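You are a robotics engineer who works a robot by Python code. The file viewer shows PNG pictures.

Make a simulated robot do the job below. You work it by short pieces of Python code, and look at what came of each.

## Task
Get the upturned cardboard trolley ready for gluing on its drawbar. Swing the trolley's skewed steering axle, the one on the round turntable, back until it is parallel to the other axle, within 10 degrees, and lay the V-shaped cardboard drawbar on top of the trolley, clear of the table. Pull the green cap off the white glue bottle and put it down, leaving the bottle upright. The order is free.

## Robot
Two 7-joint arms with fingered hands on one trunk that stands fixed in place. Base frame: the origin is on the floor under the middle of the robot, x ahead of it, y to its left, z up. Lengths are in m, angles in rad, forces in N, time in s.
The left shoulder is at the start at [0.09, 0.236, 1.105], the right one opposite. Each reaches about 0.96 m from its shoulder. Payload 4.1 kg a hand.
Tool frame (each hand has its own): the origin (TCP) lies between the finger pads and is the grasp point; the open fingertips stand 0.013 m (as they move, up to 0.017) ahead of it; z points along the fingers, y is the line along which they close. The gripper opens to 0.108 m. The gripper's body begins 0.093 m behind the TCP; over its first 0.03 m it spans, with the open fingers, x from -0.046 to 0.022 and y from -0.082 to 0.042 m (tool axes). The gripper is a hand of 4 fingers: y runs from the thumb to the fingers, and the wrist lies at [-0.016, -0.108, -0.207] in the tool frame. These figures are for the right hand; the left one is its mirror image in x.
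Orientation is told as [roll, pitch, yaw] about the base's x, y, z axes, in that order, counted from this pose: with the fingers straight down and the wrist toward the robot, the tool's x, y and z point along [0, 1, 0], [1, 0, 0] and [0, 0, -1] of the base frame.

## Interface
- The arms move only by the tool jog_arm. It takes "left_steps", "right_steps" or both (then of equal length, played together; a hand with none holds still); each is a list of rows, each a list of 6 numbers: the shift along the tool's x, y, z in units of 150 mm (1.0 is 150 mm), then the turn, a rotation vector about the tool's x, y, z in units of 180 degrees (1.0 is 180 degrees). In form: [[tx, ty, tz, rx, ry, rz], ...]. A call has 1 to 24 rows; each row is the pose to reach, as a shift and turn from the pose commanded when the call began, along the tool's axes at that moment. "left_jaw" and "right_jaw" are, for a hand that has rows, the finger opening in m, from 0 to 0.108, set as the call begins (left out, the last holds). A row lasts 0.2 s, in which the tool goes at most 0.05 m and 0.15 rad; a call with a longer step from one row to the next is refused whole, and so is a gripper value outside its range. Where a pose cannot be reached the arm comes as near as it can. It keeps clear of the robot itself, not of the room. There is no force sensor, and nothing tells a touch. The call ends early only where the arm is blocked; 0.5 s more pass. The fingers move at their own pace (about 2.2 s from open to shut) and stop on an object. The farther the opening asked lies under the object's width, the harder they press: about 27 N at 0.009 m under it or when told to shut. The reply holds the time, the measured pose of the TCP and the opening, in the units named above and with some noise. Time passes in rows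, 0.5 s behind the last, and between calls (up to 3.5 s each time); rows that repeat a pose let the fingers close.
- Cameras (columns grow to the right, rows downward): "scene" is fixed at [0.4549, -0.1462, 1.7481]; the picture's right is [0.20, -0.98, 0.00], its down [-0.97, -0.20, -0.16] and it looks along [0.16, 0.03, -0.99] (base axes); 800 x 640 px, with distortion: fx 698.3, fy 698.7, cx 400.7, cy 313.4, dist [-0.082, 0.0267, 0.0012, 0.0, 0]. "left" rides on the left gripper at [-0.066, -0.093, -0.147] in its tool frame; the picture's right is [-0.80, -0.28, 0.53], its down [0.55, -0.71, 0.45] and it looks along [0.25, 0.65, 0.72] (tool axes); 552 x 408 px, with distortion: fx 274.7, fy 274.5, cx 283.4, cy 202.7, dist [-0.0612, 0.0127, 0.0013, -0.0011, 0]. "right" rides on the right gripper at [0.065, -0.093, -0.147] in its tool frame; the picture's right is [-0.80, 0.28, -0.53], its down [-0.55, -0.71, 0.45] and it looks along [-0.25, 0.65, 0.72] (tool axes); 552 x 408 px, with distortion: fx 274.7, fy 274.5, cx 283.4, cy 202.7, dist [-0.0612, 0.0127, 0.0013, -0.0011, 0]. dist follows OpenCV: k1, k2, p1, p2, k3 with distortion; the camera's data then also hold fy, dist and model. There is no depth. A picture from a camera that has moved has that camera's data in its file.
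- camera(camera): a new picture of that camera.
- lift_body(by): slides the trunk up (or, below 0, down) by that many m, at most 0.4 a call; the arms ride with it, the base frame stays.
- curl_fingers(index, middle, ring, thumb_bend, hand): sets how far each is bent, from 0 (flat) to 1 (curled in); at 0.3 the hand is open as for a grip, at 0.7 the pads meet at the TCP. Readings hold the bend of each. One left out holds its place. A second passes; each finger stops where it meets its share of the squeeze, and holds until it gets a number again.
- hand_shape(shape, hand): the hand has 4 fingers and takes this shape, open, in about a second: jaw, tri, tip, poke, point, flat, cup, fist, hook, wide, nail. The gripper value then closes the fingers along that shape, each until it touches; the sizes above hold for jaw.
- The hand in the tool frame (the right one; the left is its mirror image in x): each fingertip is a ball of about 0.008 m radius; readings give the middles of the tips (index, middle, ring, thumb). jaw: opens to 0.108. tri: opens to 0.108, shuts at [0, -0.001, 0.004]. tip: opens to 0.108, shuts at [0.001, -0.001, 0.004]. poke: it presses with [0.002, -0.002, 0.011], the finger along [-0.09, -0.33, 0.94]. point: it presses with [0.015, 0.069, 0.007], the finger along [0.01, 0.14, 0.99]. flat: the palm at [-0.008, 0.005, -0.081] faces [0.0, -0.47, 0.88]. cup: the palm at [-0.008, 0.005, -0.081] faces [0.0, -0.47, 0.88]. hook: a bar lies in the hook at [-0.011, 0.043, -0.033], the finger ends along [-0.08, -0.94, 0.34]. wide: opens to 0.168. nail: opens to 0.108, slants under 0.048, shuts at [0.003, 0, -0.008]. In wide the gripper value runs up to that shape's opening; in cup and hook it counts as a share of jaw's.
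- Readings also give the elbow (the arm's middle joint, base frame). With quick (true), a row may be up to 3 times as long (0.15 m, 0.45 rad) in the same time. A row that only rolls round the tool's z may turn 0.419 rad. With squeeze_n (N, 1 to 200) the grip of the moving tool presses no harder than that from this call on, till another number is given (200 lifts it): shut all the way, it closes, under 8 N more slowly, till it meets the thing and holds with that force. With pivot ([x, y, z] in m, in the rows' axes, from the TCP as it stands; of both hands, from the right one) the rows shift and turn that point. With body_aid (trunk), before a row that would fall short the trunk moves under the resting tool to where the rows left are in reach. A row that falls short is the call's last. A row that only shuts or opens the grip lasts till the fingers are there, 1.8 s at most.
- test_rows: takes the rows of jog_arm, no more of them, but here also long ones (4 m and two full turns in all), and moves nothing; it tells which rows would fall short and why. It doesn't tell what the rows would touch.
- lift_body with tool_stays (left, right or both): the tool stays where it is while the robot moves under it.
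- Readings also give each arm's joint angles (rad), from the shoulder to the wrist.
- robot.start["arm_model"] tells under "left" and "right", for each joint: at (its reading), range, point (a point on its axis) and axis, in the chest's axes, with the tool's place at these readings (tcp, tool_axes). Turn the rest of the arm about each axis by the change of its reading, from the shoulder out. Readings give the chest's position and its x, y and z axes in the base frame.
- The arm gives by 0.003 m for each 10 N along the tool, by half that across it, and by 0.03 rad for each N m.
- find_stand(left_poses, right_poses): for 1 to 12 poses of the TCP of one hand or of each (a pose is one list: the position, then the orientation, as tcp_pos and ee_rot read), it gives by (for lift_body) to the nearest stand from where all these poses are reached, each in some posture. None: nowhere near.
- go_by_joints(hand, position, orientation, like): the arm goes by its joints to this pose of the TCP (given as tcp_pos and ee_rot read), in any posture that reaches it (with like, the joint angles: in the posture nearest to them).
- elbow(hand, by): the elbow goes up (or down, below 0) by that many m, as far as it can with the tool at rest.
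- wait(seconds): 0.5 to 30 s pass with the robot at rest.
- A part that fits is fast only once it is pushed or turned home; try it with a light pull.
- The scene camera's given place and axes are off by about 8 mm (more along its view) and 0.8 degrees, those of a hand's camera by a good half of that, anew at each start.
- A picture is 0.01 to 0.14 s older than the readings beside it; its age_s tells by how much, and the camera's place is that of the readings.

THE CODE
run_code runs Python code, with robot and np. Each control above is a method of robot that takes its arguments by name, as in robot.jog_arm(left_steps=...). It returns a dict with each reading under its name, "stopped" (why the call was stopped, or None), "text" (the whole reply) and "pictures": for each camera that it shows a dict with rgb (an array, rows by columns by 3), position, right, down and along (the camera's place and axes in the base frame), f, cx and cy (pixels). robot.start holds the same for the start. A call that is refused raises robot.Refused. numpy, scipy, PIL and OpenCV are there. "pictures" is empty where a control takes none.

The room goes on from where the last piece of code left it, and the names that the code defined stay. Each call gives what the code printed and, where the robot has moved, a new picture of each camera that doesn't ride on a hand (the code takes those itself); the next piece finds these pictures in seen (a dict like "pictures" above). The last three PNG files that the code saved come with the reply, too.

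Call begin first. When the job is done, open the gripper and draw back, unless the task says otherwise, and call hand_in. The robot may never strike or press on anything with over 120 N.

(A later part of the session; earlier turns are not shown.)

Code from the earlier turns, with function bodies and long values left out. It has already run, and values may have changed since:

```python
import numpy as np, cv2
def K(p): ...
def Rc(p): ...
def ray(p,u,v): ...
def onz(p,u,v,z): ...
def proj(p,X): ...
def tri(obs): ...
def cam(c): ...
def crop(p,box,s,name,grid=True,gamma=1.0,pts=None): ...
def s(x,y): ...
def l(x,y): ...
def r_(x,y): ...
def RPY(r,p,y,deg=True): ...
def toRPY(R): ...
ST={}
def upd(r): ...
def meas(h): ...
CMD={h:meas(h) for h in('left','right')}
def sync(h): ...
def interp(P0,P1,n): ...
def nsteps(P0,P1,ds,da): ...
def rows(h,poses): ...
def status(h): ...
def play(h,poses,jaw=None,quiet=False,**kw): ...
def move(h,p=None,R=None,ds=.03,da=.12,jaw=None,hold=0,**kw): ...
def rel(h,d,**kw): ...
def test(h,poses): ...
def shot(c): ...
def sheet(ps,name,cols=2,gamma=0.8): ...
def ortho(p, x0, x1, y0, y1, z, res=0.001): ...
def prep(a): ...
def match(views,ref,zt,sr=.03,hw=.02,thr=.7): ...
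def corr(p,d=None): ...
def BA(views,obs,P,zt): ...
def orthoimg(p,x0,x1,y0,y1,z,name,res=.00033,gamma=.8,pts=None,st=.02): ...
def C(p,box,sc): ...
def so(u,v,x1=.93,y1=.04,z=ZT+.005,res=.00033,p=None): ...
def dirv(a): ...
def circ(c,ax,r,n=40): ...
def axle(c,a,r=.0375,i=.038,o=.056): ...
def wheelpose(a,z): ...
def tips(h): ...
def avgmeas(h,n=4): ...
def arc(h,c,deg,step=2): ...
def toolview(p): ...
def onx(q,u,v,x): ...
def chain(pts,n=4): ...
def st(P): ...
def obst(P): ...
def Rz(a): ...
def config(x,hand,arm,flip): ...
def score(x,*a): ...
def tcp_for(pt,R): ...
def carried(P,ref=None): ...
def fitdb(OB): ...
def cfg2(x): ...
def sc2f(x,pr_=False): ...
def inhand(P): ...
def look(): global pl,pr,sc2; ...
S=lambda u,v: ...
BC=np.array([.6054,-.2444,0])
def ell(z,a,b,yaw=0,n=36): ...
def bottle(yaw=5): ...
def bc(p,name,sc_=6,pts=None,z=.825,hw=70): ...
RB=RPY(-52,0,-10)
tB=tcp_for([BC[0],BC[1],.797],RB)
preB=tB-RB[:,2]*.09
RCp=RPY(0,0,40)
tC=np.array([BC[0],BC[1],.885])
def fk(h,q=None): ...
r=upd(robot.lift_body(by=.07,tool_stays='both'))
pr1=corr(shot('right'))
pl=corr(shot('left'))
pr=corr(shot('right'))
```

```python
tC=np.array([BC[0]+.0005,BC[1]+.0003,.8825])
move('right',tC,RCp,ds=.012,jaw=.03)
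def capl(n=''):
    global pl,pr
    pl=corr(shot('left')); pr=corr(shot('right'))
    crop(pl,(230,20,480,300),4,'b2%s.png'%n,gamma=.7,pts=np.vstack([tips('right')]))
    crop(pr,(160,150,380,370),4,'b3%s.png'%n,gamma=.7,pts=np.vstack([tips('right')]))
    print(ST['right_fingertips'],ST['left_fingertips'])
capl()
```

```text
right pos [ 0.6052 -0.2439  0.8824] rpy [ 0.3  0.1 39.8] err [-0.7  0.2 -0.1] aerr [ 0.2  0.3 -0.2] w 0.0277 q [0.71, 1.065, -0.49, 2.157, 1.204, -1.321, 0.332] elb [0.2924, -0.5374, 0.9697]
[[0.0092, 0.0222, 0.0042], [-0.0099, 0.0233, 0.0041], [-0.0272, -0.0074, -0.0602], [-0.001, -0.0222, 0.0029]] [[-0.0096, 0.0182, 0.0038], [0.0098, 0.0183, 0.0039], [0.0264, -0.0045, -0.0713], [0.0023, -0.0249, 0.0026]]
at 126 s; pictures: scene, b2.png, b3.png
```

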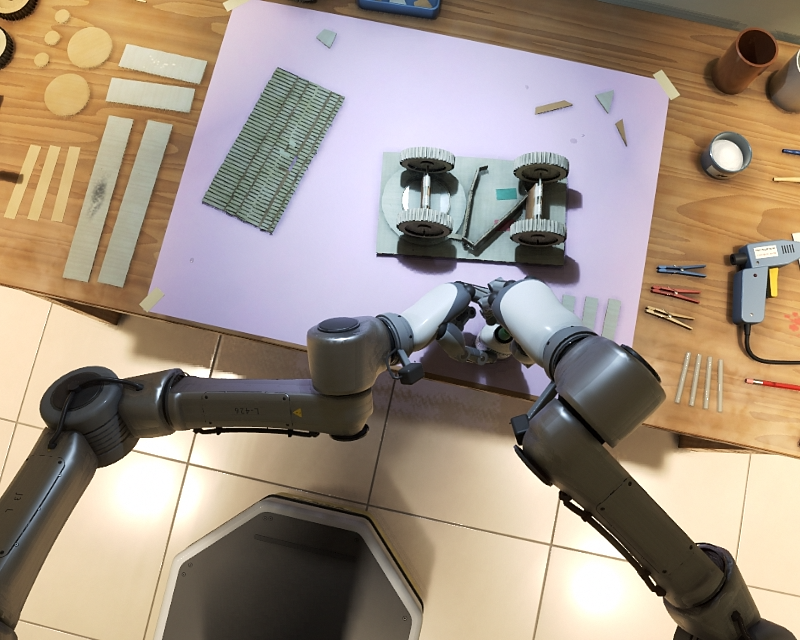

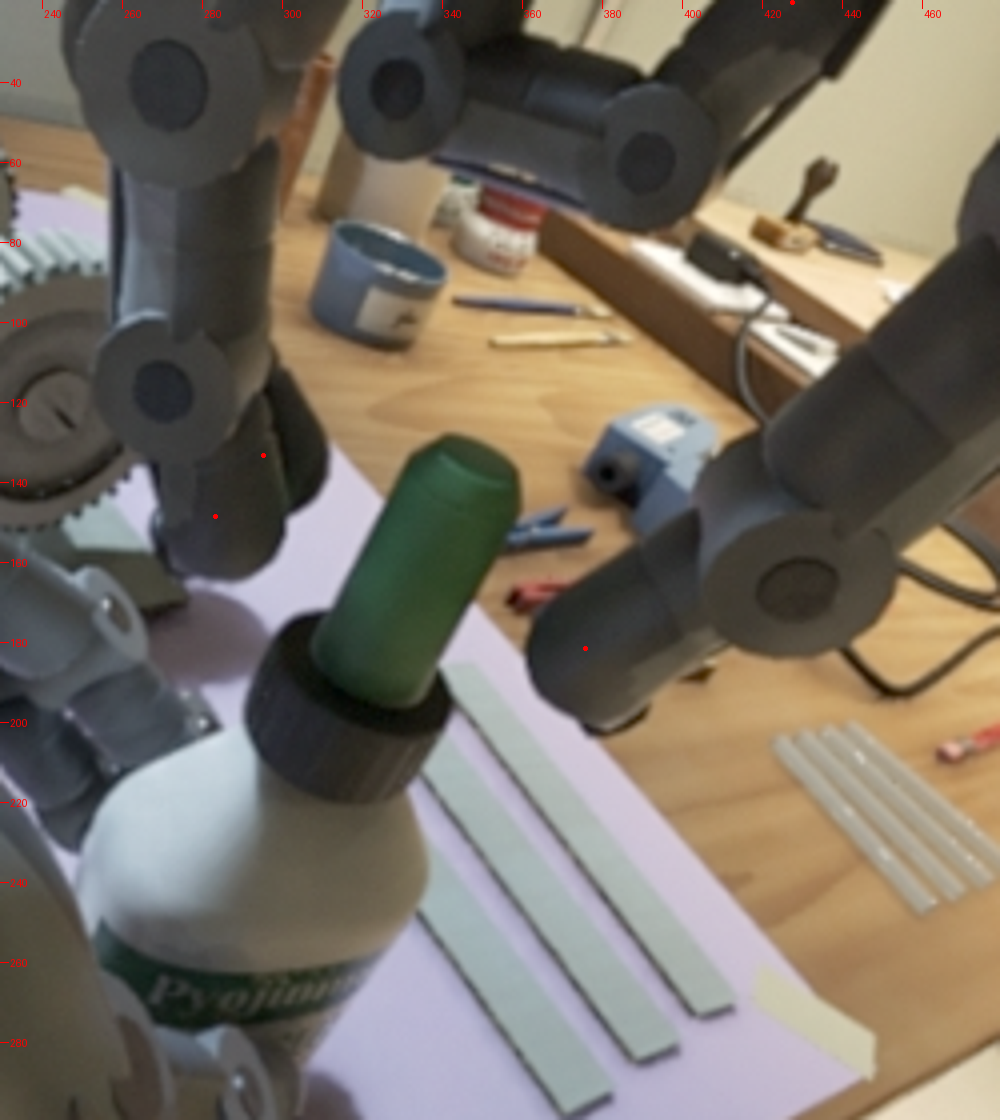

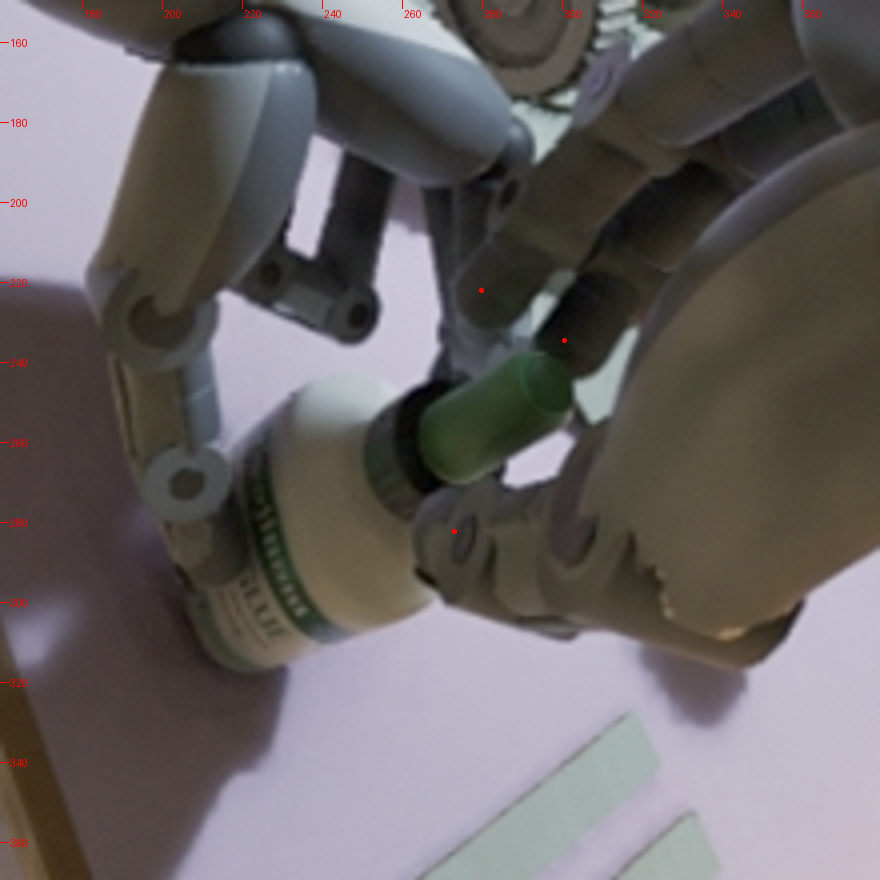

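```python
play('right',[CMD['right']]*6,jaw=0.0,squeeze_n=7)
play('right',[CMD['right']]*4,jaw=0.0,squeeze_n=16)
capl()
```

```text
right pos [ 0.6047 -0.2434  0.8833] rpy [ 0.2  0.1 39.9] err [-1.2  0.7  0.8] aerr [ 0.1  0.2 -0.1] w 0.0079 q [0.71, 1.063, -0.49, 2.155, 1.203, -1.321, 0.33] elb [0.2944, -0.5376, 0.9657]
right pos [ 0.6047 -0.2435  0.8833] rpy [ 0.2  0.1 39.9] err [-1.2  0.6  0.8] aerr [ 0.1  0.2 -0.1] w 0.007 q [0.71, 1.063, -0.49, 2.155, 1.203, -1.319, 0.33] elb [0.2944, -0.5376, 0.9657]
[[0.0093, 0.0111, 0.0047], [-0.0096, 0.0081, 0.0035], [-0.0282, -0.0044, -0.0713], [-0.0002, -0.0132, 0.0026]] [[-0.0096, 0.0182, 0.0038], [0.0098, 0.0183, 0.0039], [0.0264, -0.0045, -0.0713], [0.0023, -0.0249, 0.0026]]
at 130 s; pictures: scene, b2.png, b3.png
```

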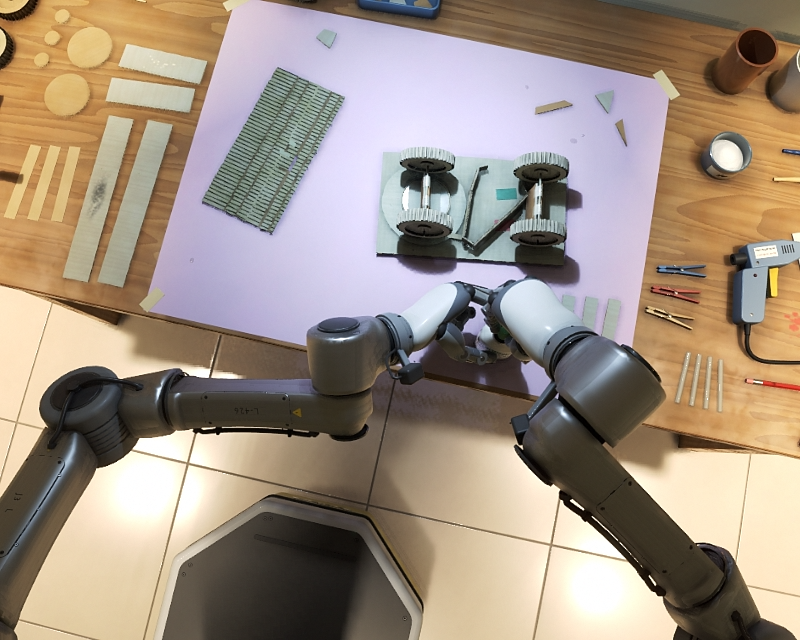

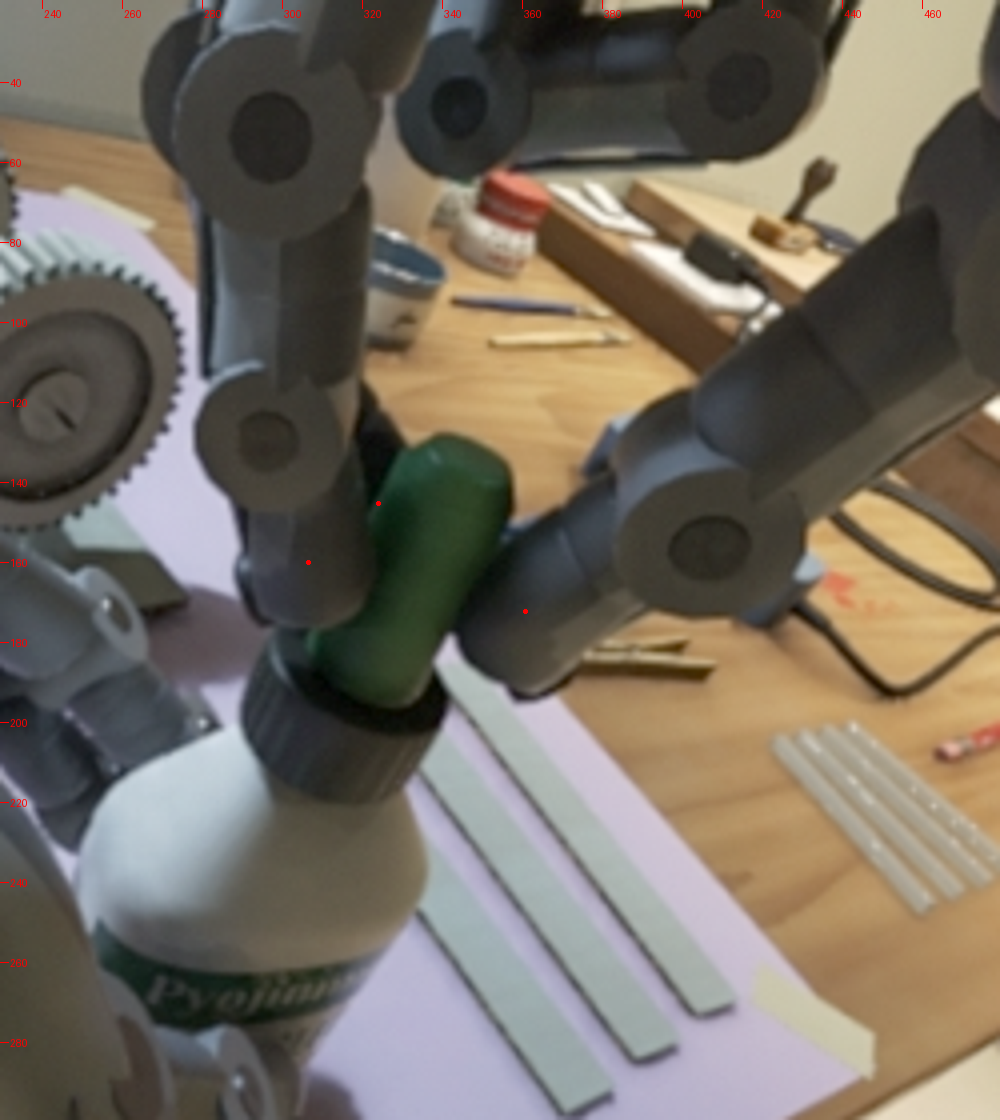

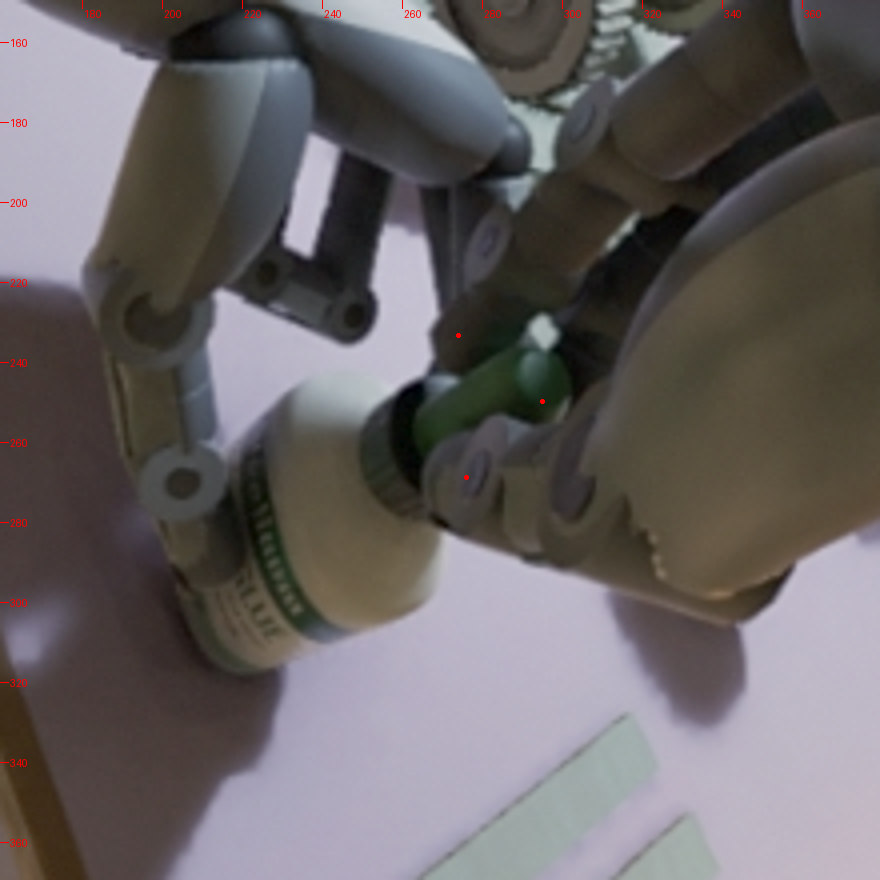

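```python
CAP0=meas('right')
rel('right',[0,0,.012],ds=.0015)
status('left'); capl()
```

```text
right pos [ 0.6059 -0.2432  0.8943] rpy [ 0.2  0.1 39.9] err [ 0.   0.9 -0.2] aerr [ 0.1  0.2 -0.1] w 0.0062 q [0.731, 1.072, -0.48, 2.157, 1.227, -1.335, 0.335] elb [0.2955, -0.5406, 0.9758]
left pos [ 0.6068 -0.2421  0.8003] rpy [-52.3   0.5 -10. ] err [ 0.4 -0.7  0.8] aerr [-0.2  0.5 -0. ] w 0.0269 q [0.873, 0.222, -1.08, 1.655, 0.389, -0.792, 1.702] elb [0.3866, 0.2503, 0.8475]
[[0.0095, 0.0111, 0.0047], [-0.0096, 0.0081, 0.0035], [-0.0282, -0.0044, -0.0713], [0.0005, -0.0131, 0.0027]] [[-0.0096, 0.0182, 0.0038], [0.0098, 0.0183, 0.0039], [0.0264, -0.0045, -0.0713], [0.0023, -0.0249, 0.0026]]
at 132 s; pictures: scene, b2.png, b3.png
```

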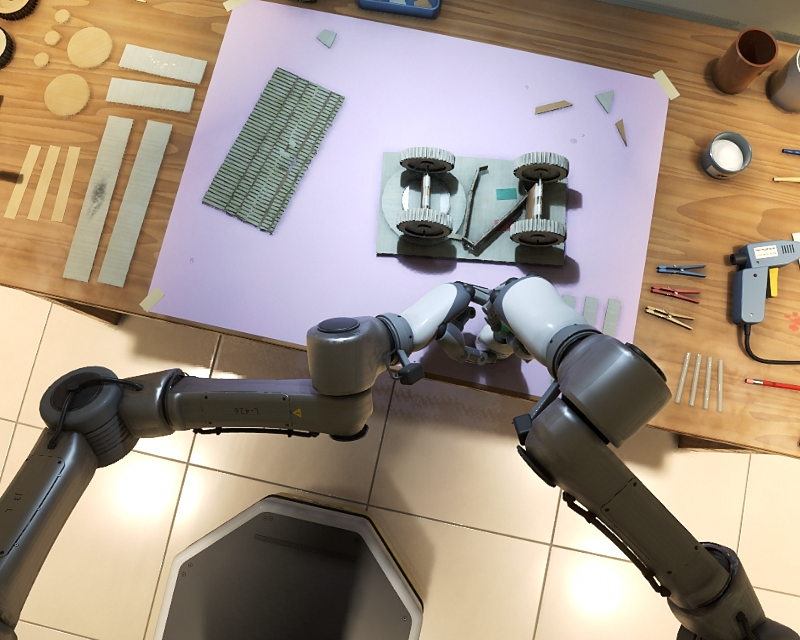

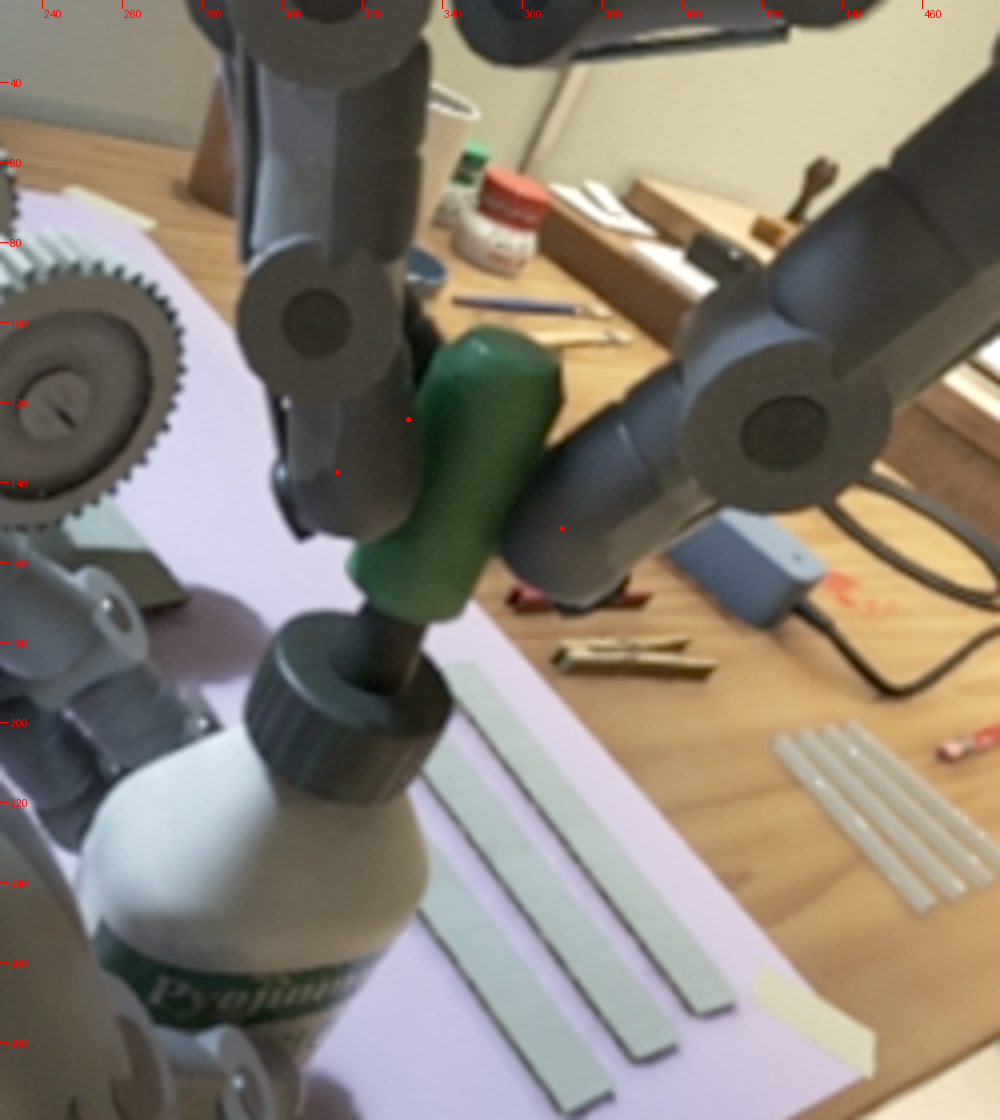

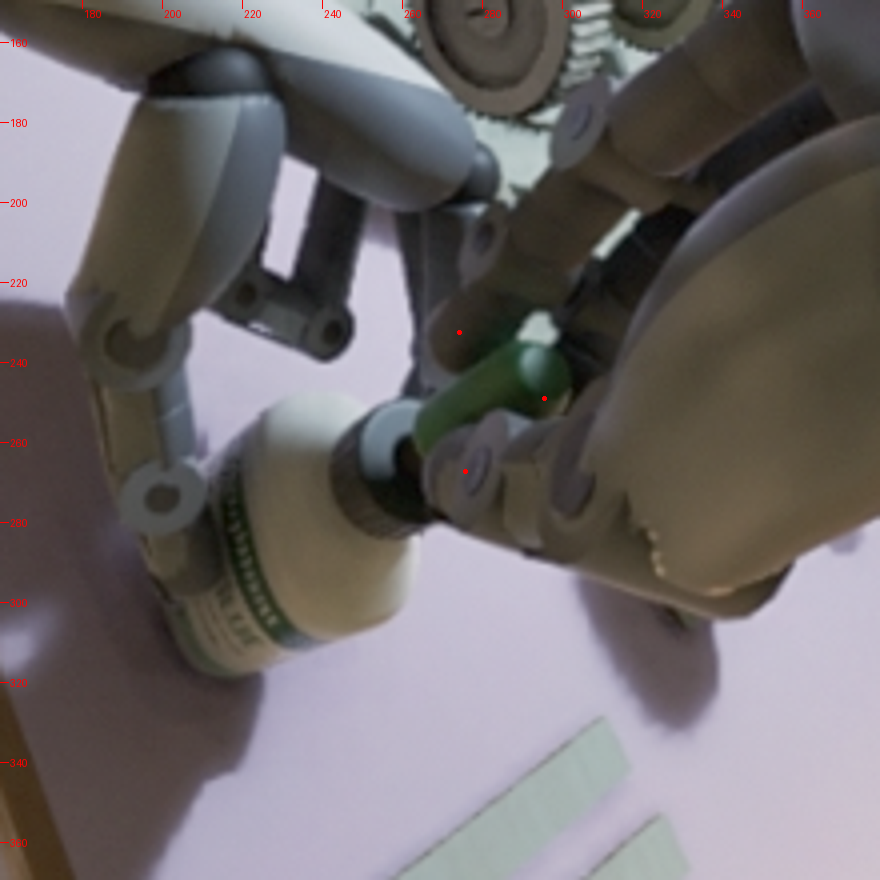

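```python
rel('right',[0,0,.02],ds=.004)
rel('right',[0,0,.03],ds=.01)
pl=corr(shot('left')); crop(pl,(230,0,480,300),3,'b1.png',gamma=.7)
play('left',[CMD['left']]*3,jaw=0.04,quiet=True)
play('left',[CMD['left']]*3,jaw=0.064)
print(ST['left_fingertips'])
move('left',preB,RB,ds=.012)
pl=corr(shot('left')); pr=corr(shot('right'))
crop(pl,(250,0,552,350),3,'b2.png',gamma=.7,pts=bottle(-10))
crop(pr,(160,150,380,370),4,'b3.png',gamma=.7)
```

```text
right pos [ 0.6055 -0.2448  0.9138] rpy [ 0.3  0.1 39.9] err [-0.4 -0.7 -0.7] aerr [ 0.1  0.3 -0.1] w 0.0053 q [0.766, 1.084, -0.466, 2.155, 1.265, -1.36, 0.344] elb [0.2984, -0.5401, 0.9821]
right pos [ 0.6067 -0.2428  0.9447] rpy [ 0.2  0.1 39.9] err [0.8 1.3 0.2] aerr [ 0.1  0.2 -0.1] w 0.0053 q [0.824, 1.098, -0.445, 2.149, 1.321, -1.4, 0.358] elb [0.3109, -0.5401, 1.0038]
left pos [ 0.6068 -0.2421  0.8004] rpy [-52.4   0.5 -10. ] err [ 0.4 -0.7  0.9] aerr [-0.3  0.5 -0. ] w 0.0619 q [0.873, 0.222, -1.08, 1.655, 0.389, -0.792, 1.702] elb [0.3866, 0.2503, 0.8475]
[[-0.0096, 0.0386, 0.0046], [0.0087, 0.04, 0.0048], [0.0272, -0.008, -0.0603], [0.0047, -0.0402, 0.0032]]
left pos [ 0.6206 -0.1724  0.8537] rpy [-52.3   0.3  -9.9] err [ 1.8 -0.9 -1.2] aerr [-0.2  0.4  0.1] w 0.062 q [0.916, 0.41, -1.018, 1.843, 0.543, -0.85, 1.684] elb [0.4014, 0.3148, 0.88]
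at 140 s; pictures: scene, b1.png, b2.png, b3.png
```

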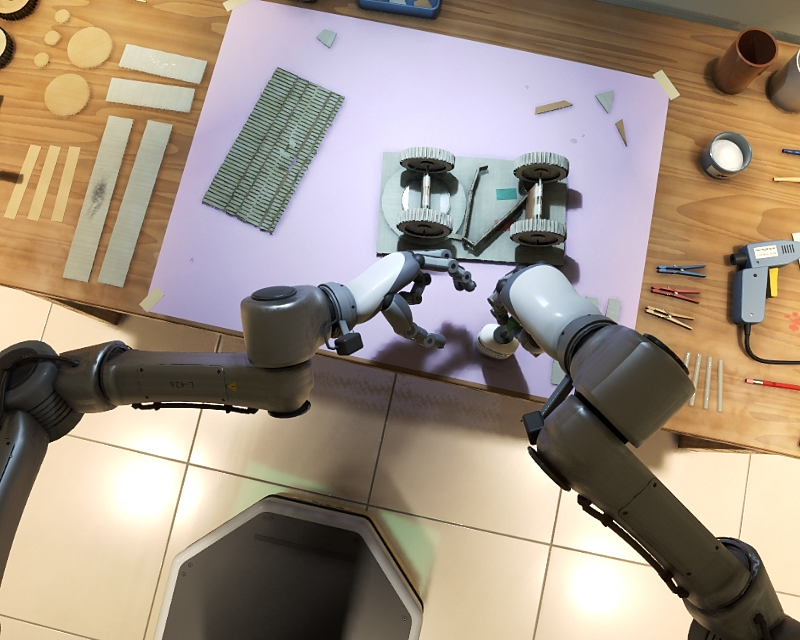

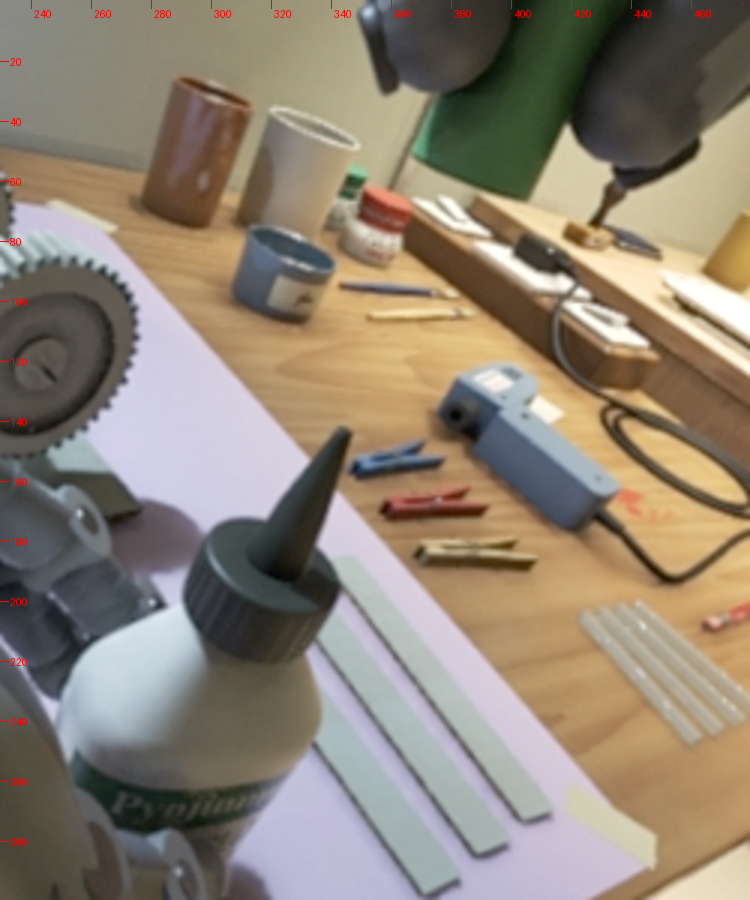

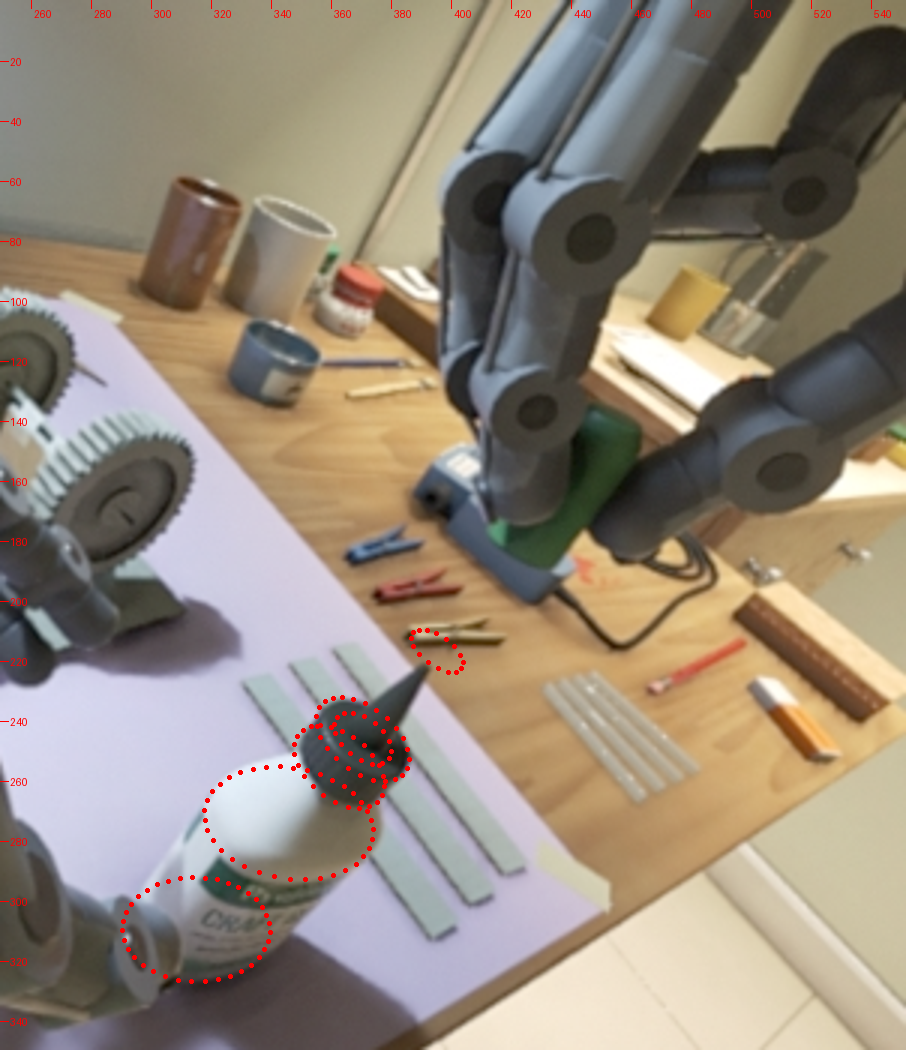

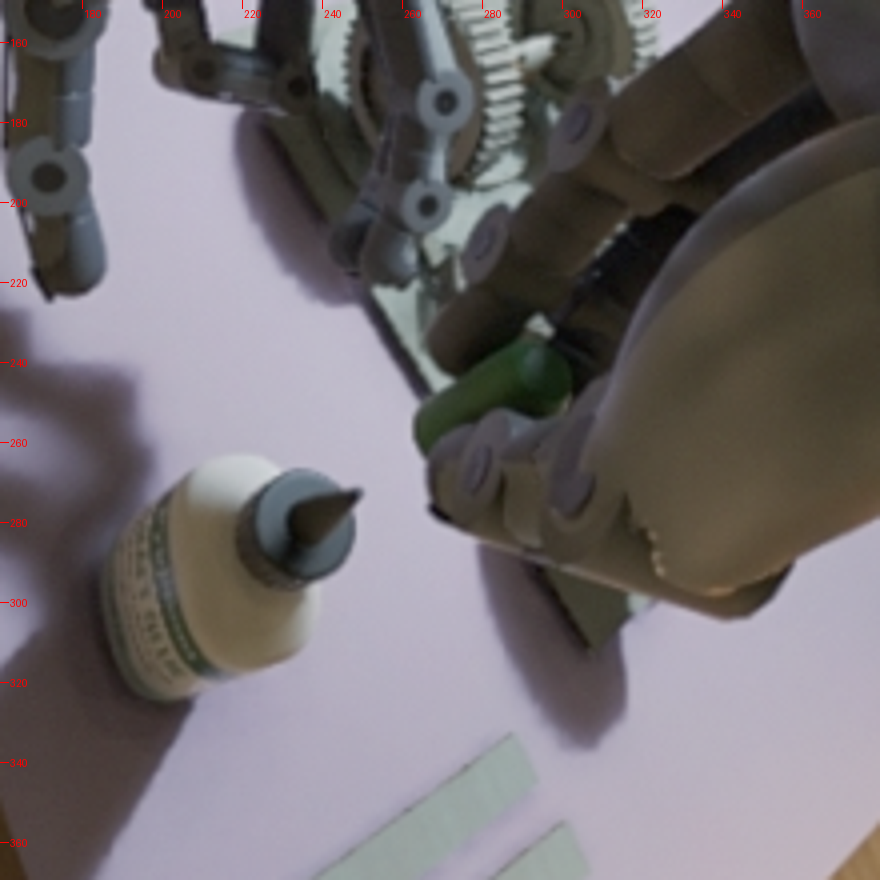

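```python
t,R=meas('right')
def capmodel(c,ax,L=.030):
    c=np.array(c);ax=np.array(ax,float);ax/=np.linalg.norm(ax)
    return np.vstack([circ(c,ax,.0075,20),circ(c-ax*(L-.003),ax,.0068,20),circ(c-ax*L,ax,.005,14)])
cb=(np.array([BC[0],BC[1],.8635])-CAP0[0])@CAP0[1]; print('cap bottom in tool',cb)
CM=capmodel(cb,[0,0,1])
crop(pl,(395,110,495,210),9,'b1.png',gamma=.6,pts=CM@R.T+t)
crop(pr,(245,210,325,290),10,'b2.png',gamma=.6,pts=CM@R.T+t)
move('left',[.63,.0,.90],RB,ds=.025)
move('left',[.63,.16,.87],RB,ds=.03)
RD=RPY(0,0,22)
move('right',[.62,-.06,.945],RD,ds=.025)
move('right',[.62,-.06,.83],RD,ds=.02)
print(fk('right')[0])
robot.wait(seconds=.5); pl=corr(shot('left')); t,R=meas('right')
u,v=proj(pl,t)[0].astype(int); crop(pl,(u-70,v-70,u+70,v+70),7,'b3.png',gamma=.6,pts=CM@R.T+t)
```

```text
cap bottom in tool [-0.0012 -0.      0.0198]
left pos [0.6305 0.0001 0.9006] rpy [-52.4   0.5 -10. ] err [0.5 0.1 0.6] aerr [-0.3  0.5 -0. ] w 0.062 q [0.885, 0.852, -0.911, 2.065, 0.897, -0.731, 1.531] elb [0.3621, 0.4653, 0.9483]
left pos [0.6305 0.1595 0.8697] rpy [-52.4   0.5 -10. ] err [ 0.5 -0.5 -0.3] aerr [-0.3  0.5 -0. ] w 0.062 q [0.805, 1.216, -0.916, 2.04, 1.424, -0.463, 1.056] elb [0.2823, 0.5588, 1.0148]
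right pos [ 0.62   -0.0591  0.9459] rpy [ 0.2  0.2 21.9] err [0.  0.9 0.9] aerr [ 0.1  0.3 -0.1] w 0.0062 q [1.108, 0.696, -0.775, 2.126, 0.906, -1.665, 0.99] elb [0.4222, -0.3996, 0.9907]
right pos [ 0.6184 -0.0576  0.8295] rpy [ 0.1  0.2 22. ] err [-1.6  2.4 -0.5] aerr [0.  0.3 0. ] w 0.006 q [0.918, 0.667, -0.902, 2.096, 0.672, -1.511, 0.965] elb [0.392, -0.407, 0.924]
[[ 0.0705 -0.1634  1.0769]
 [ 0.0878 -0.2345  1.0852]
 [ 0.1729 -0.2932  1.0353]
 [ 0.3906 -0.4051  0.9216]
 [ 0.4359 -0.3067  0.9423]
 [ 0.5226 -0.1133  1.0409]
 [ 0.5533 -0.1009  0.997 ]
 [ 0.617  -0.0577  0.834 ]]
at 150 s; pictures: scene, b1.png, b2.png, b3.png
```

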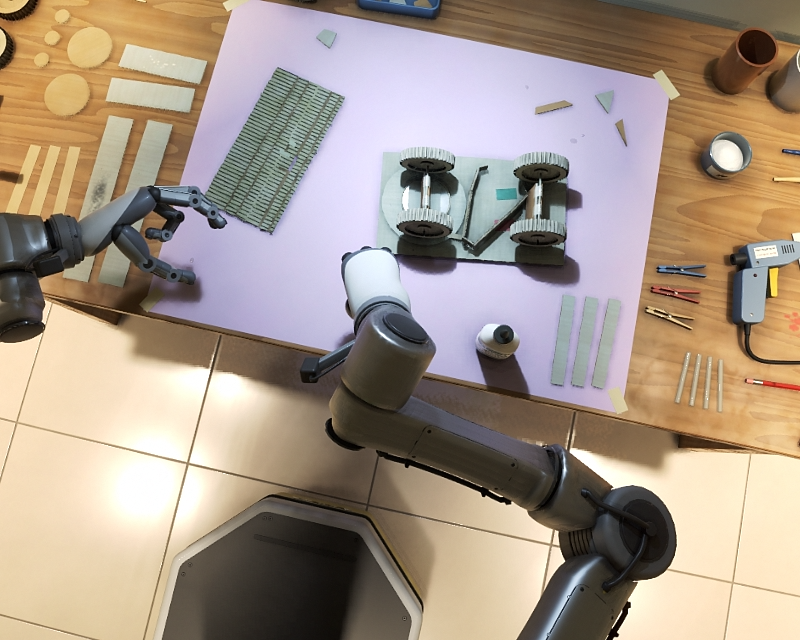

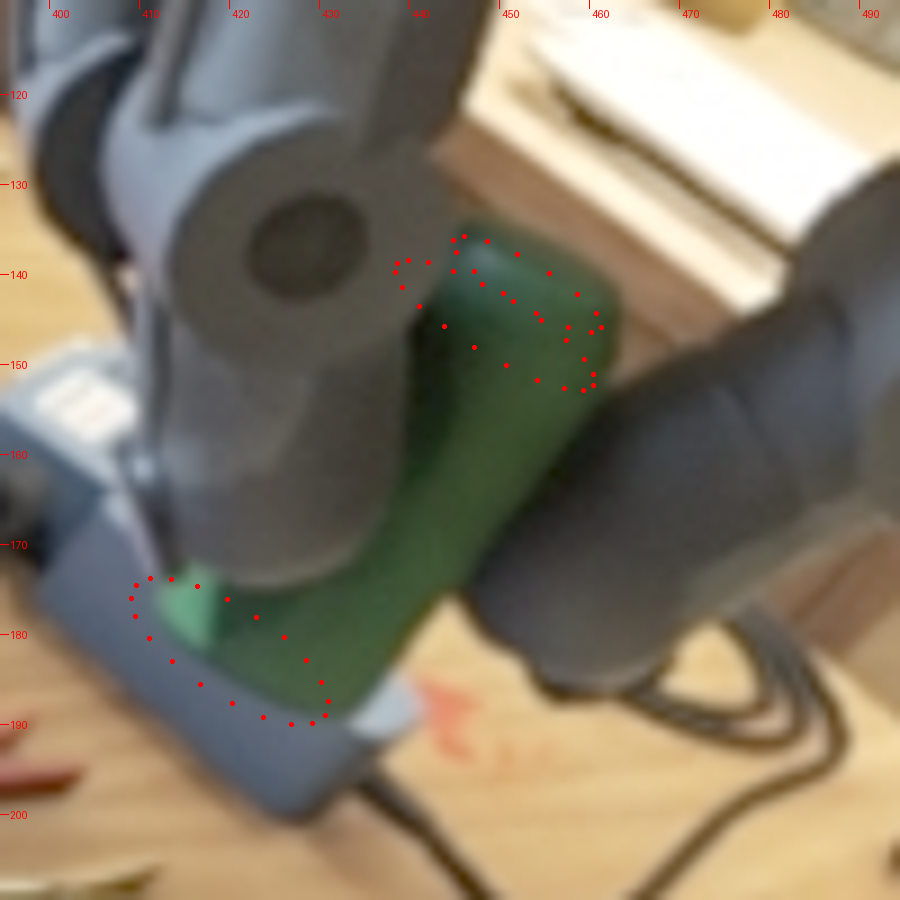

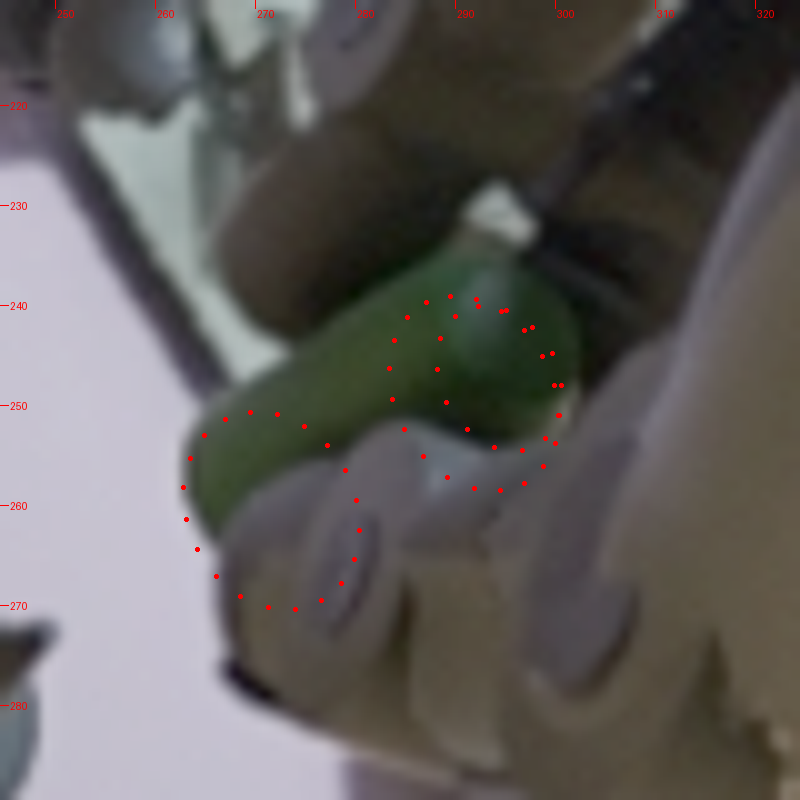

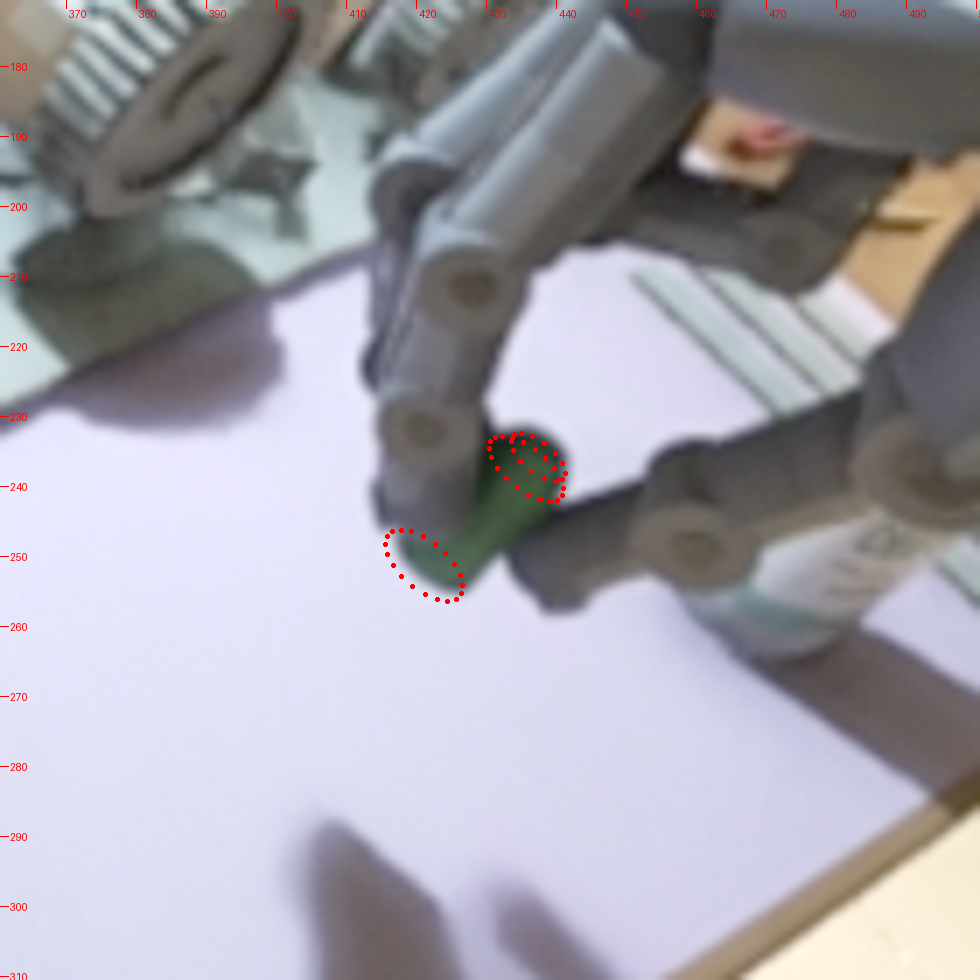

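```python
move('right',[.62,-.06,.776],RD,ds=.01,hold=1)
move('left',[.63,.10,.83],RB,ds=.02)
def capl2():
    global pl,pr
    pl=corr(shot('left')); pr=corr(shot('right')); t,R=meas('right')
    u,v=proj(pl,t)[0].astype(int); crop(pl,(u-55,v-45,u+55,v+55),8,'b3.png',gamma=.7)
    crop(pr,(225,200,335,310),8,'b2.png',gamma=.6)
    print(t)
capl2()
```

```text
right pos [ 0.6202 -0.059   0.7752] rpy [ 0.2  0.3 21.8] err [ 0.2  1.  -0.8] aerr [ 0.1  0.3 -0.2] w 0.006 q [0.836, 0.642, -0.956, 2.046, 0.569, -1.428, 0.949] elb [0.3696, -0.4052, 0.891]
left pos [0.6287 0.1002 0.8281] rpy [-52.3   0.3 -10. ] err [-1.3  0.2 -1.9] aerr [-0.3  0.3 -0. ] w 0.062 q [0.745, 1.035, -0.93, 2.023, 1.093, -0.506, 1.258] elb [0.3033, 0.5244, 0.9524]
[ 0.6202 -0.0591  0.7755]
at 153 s; pictures: scene, b3.png, b2.png
```

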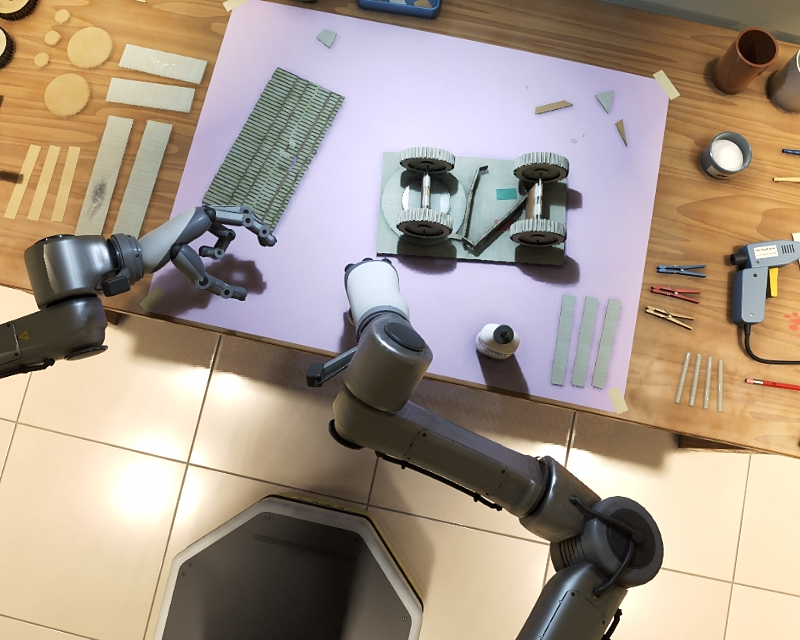

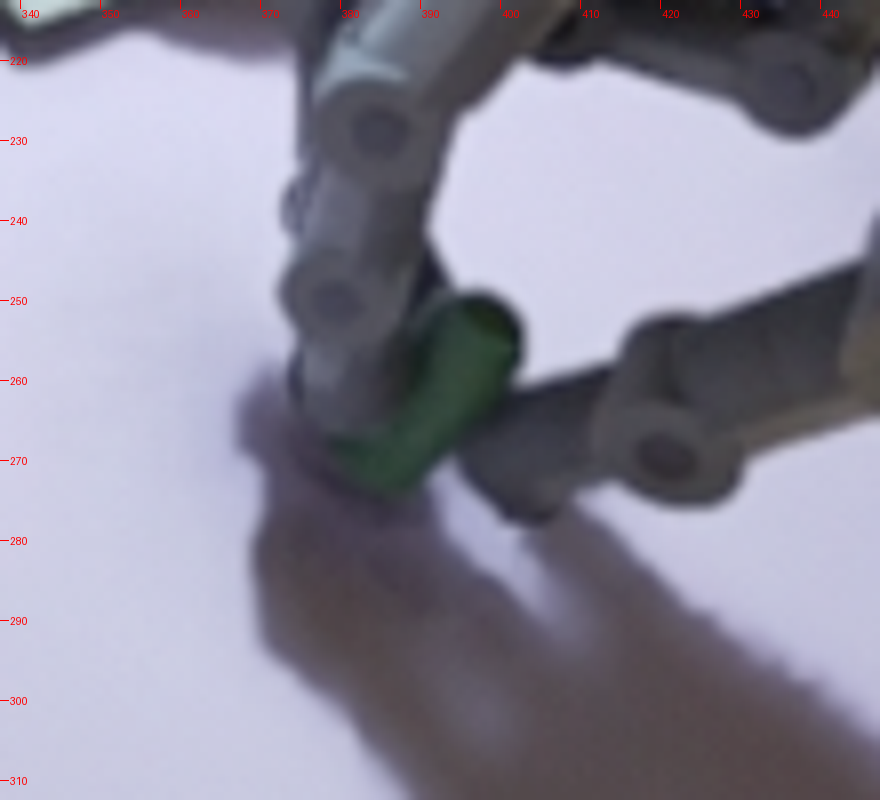

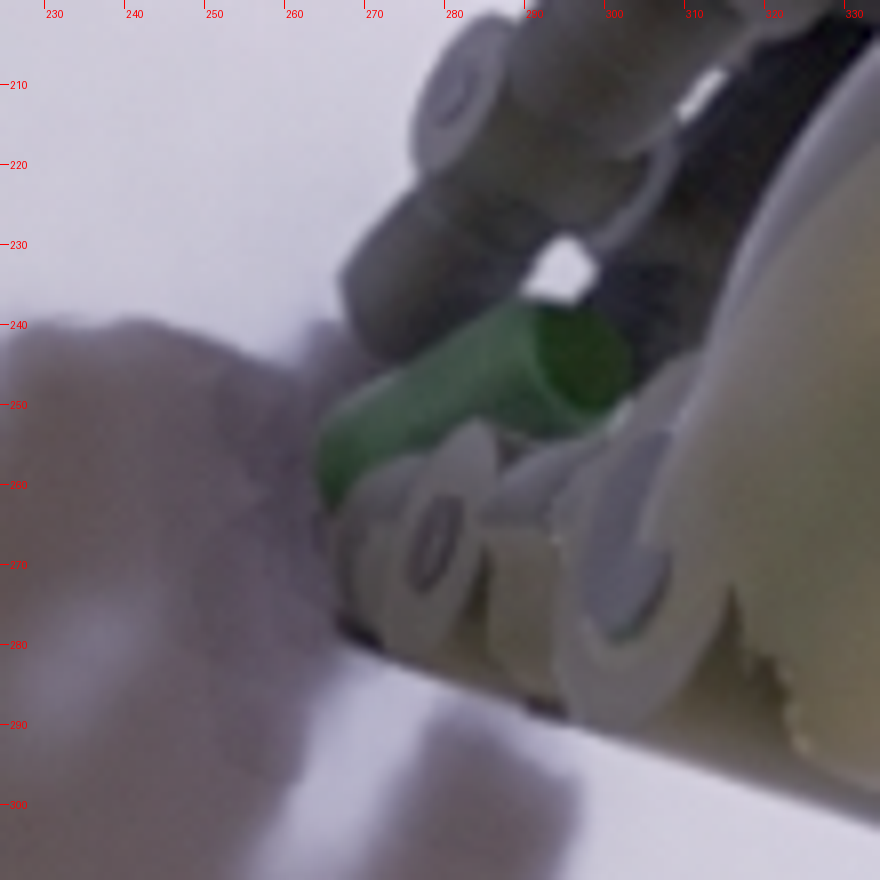

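```python
def green(p,box):
    a=p['rgb'][box[1]:box[3],box[0]:box[2]].astype(float); w=np.clip((a[...,1]-np.maximum(a[...,0],a[...,2]))/(a[...,1]+5)-.08,0,.1)
    vv,uu=np.mgrid[box[1]:box[3],box[0]:box[2]]; return np.array([(w*uu).sum(),(w*vv).sum()])/w.sum()
bl=(365,238,415,290); br=(250,225,315,275)
print(green(pl,bl),green(pr,br))
for i in range(4):
    rel('right',[0,0,-.0015],hold=1,quiet=True)
    a=shot('left'); b=shot('right'); print(CMD['right'][0][2].round(4),meas('right')[0],green(a,bl),green(b,br),ST['right_fingertips'][0],ST['right_fingertips'][3])
capl2()
```

```text
[393.6431 261.7954] [286.8731 248.0396]
0.7745 [ 0.62   -0.0582  0.774 ] [392.8164 263.0487] [285.8867 248.3073] [0.0093, 0.0102, 0.0042] [0.0, -0.0132, 0.0029]
0.773 [ 0.6192 -0.0591  0.7727] [392.3722 263.6545] [285.8286 248.2833] [0.0093, 0.0102, 0.0042] [0.0, -0.0132, 0.0029]
0.7715 [ 0.6185 -0.0585  0.7701] [390.9572 265.0543] [285.7409 248.2095] [0.0093, 0.0102, 0.0042] [0.0, -0.0132, 0.0029]
0.77 [ 0.6195 -0.0588  0.7703] [390.3648 265.6148] [285.4438 248.4135] [0.0093, 0.0102, 0.0042] [0.0, -0.0132, 0.0029]
[ 0.6195 -0.0588  0.7703]
at 157 s; pictures: scene, b3.png, b2.png
```

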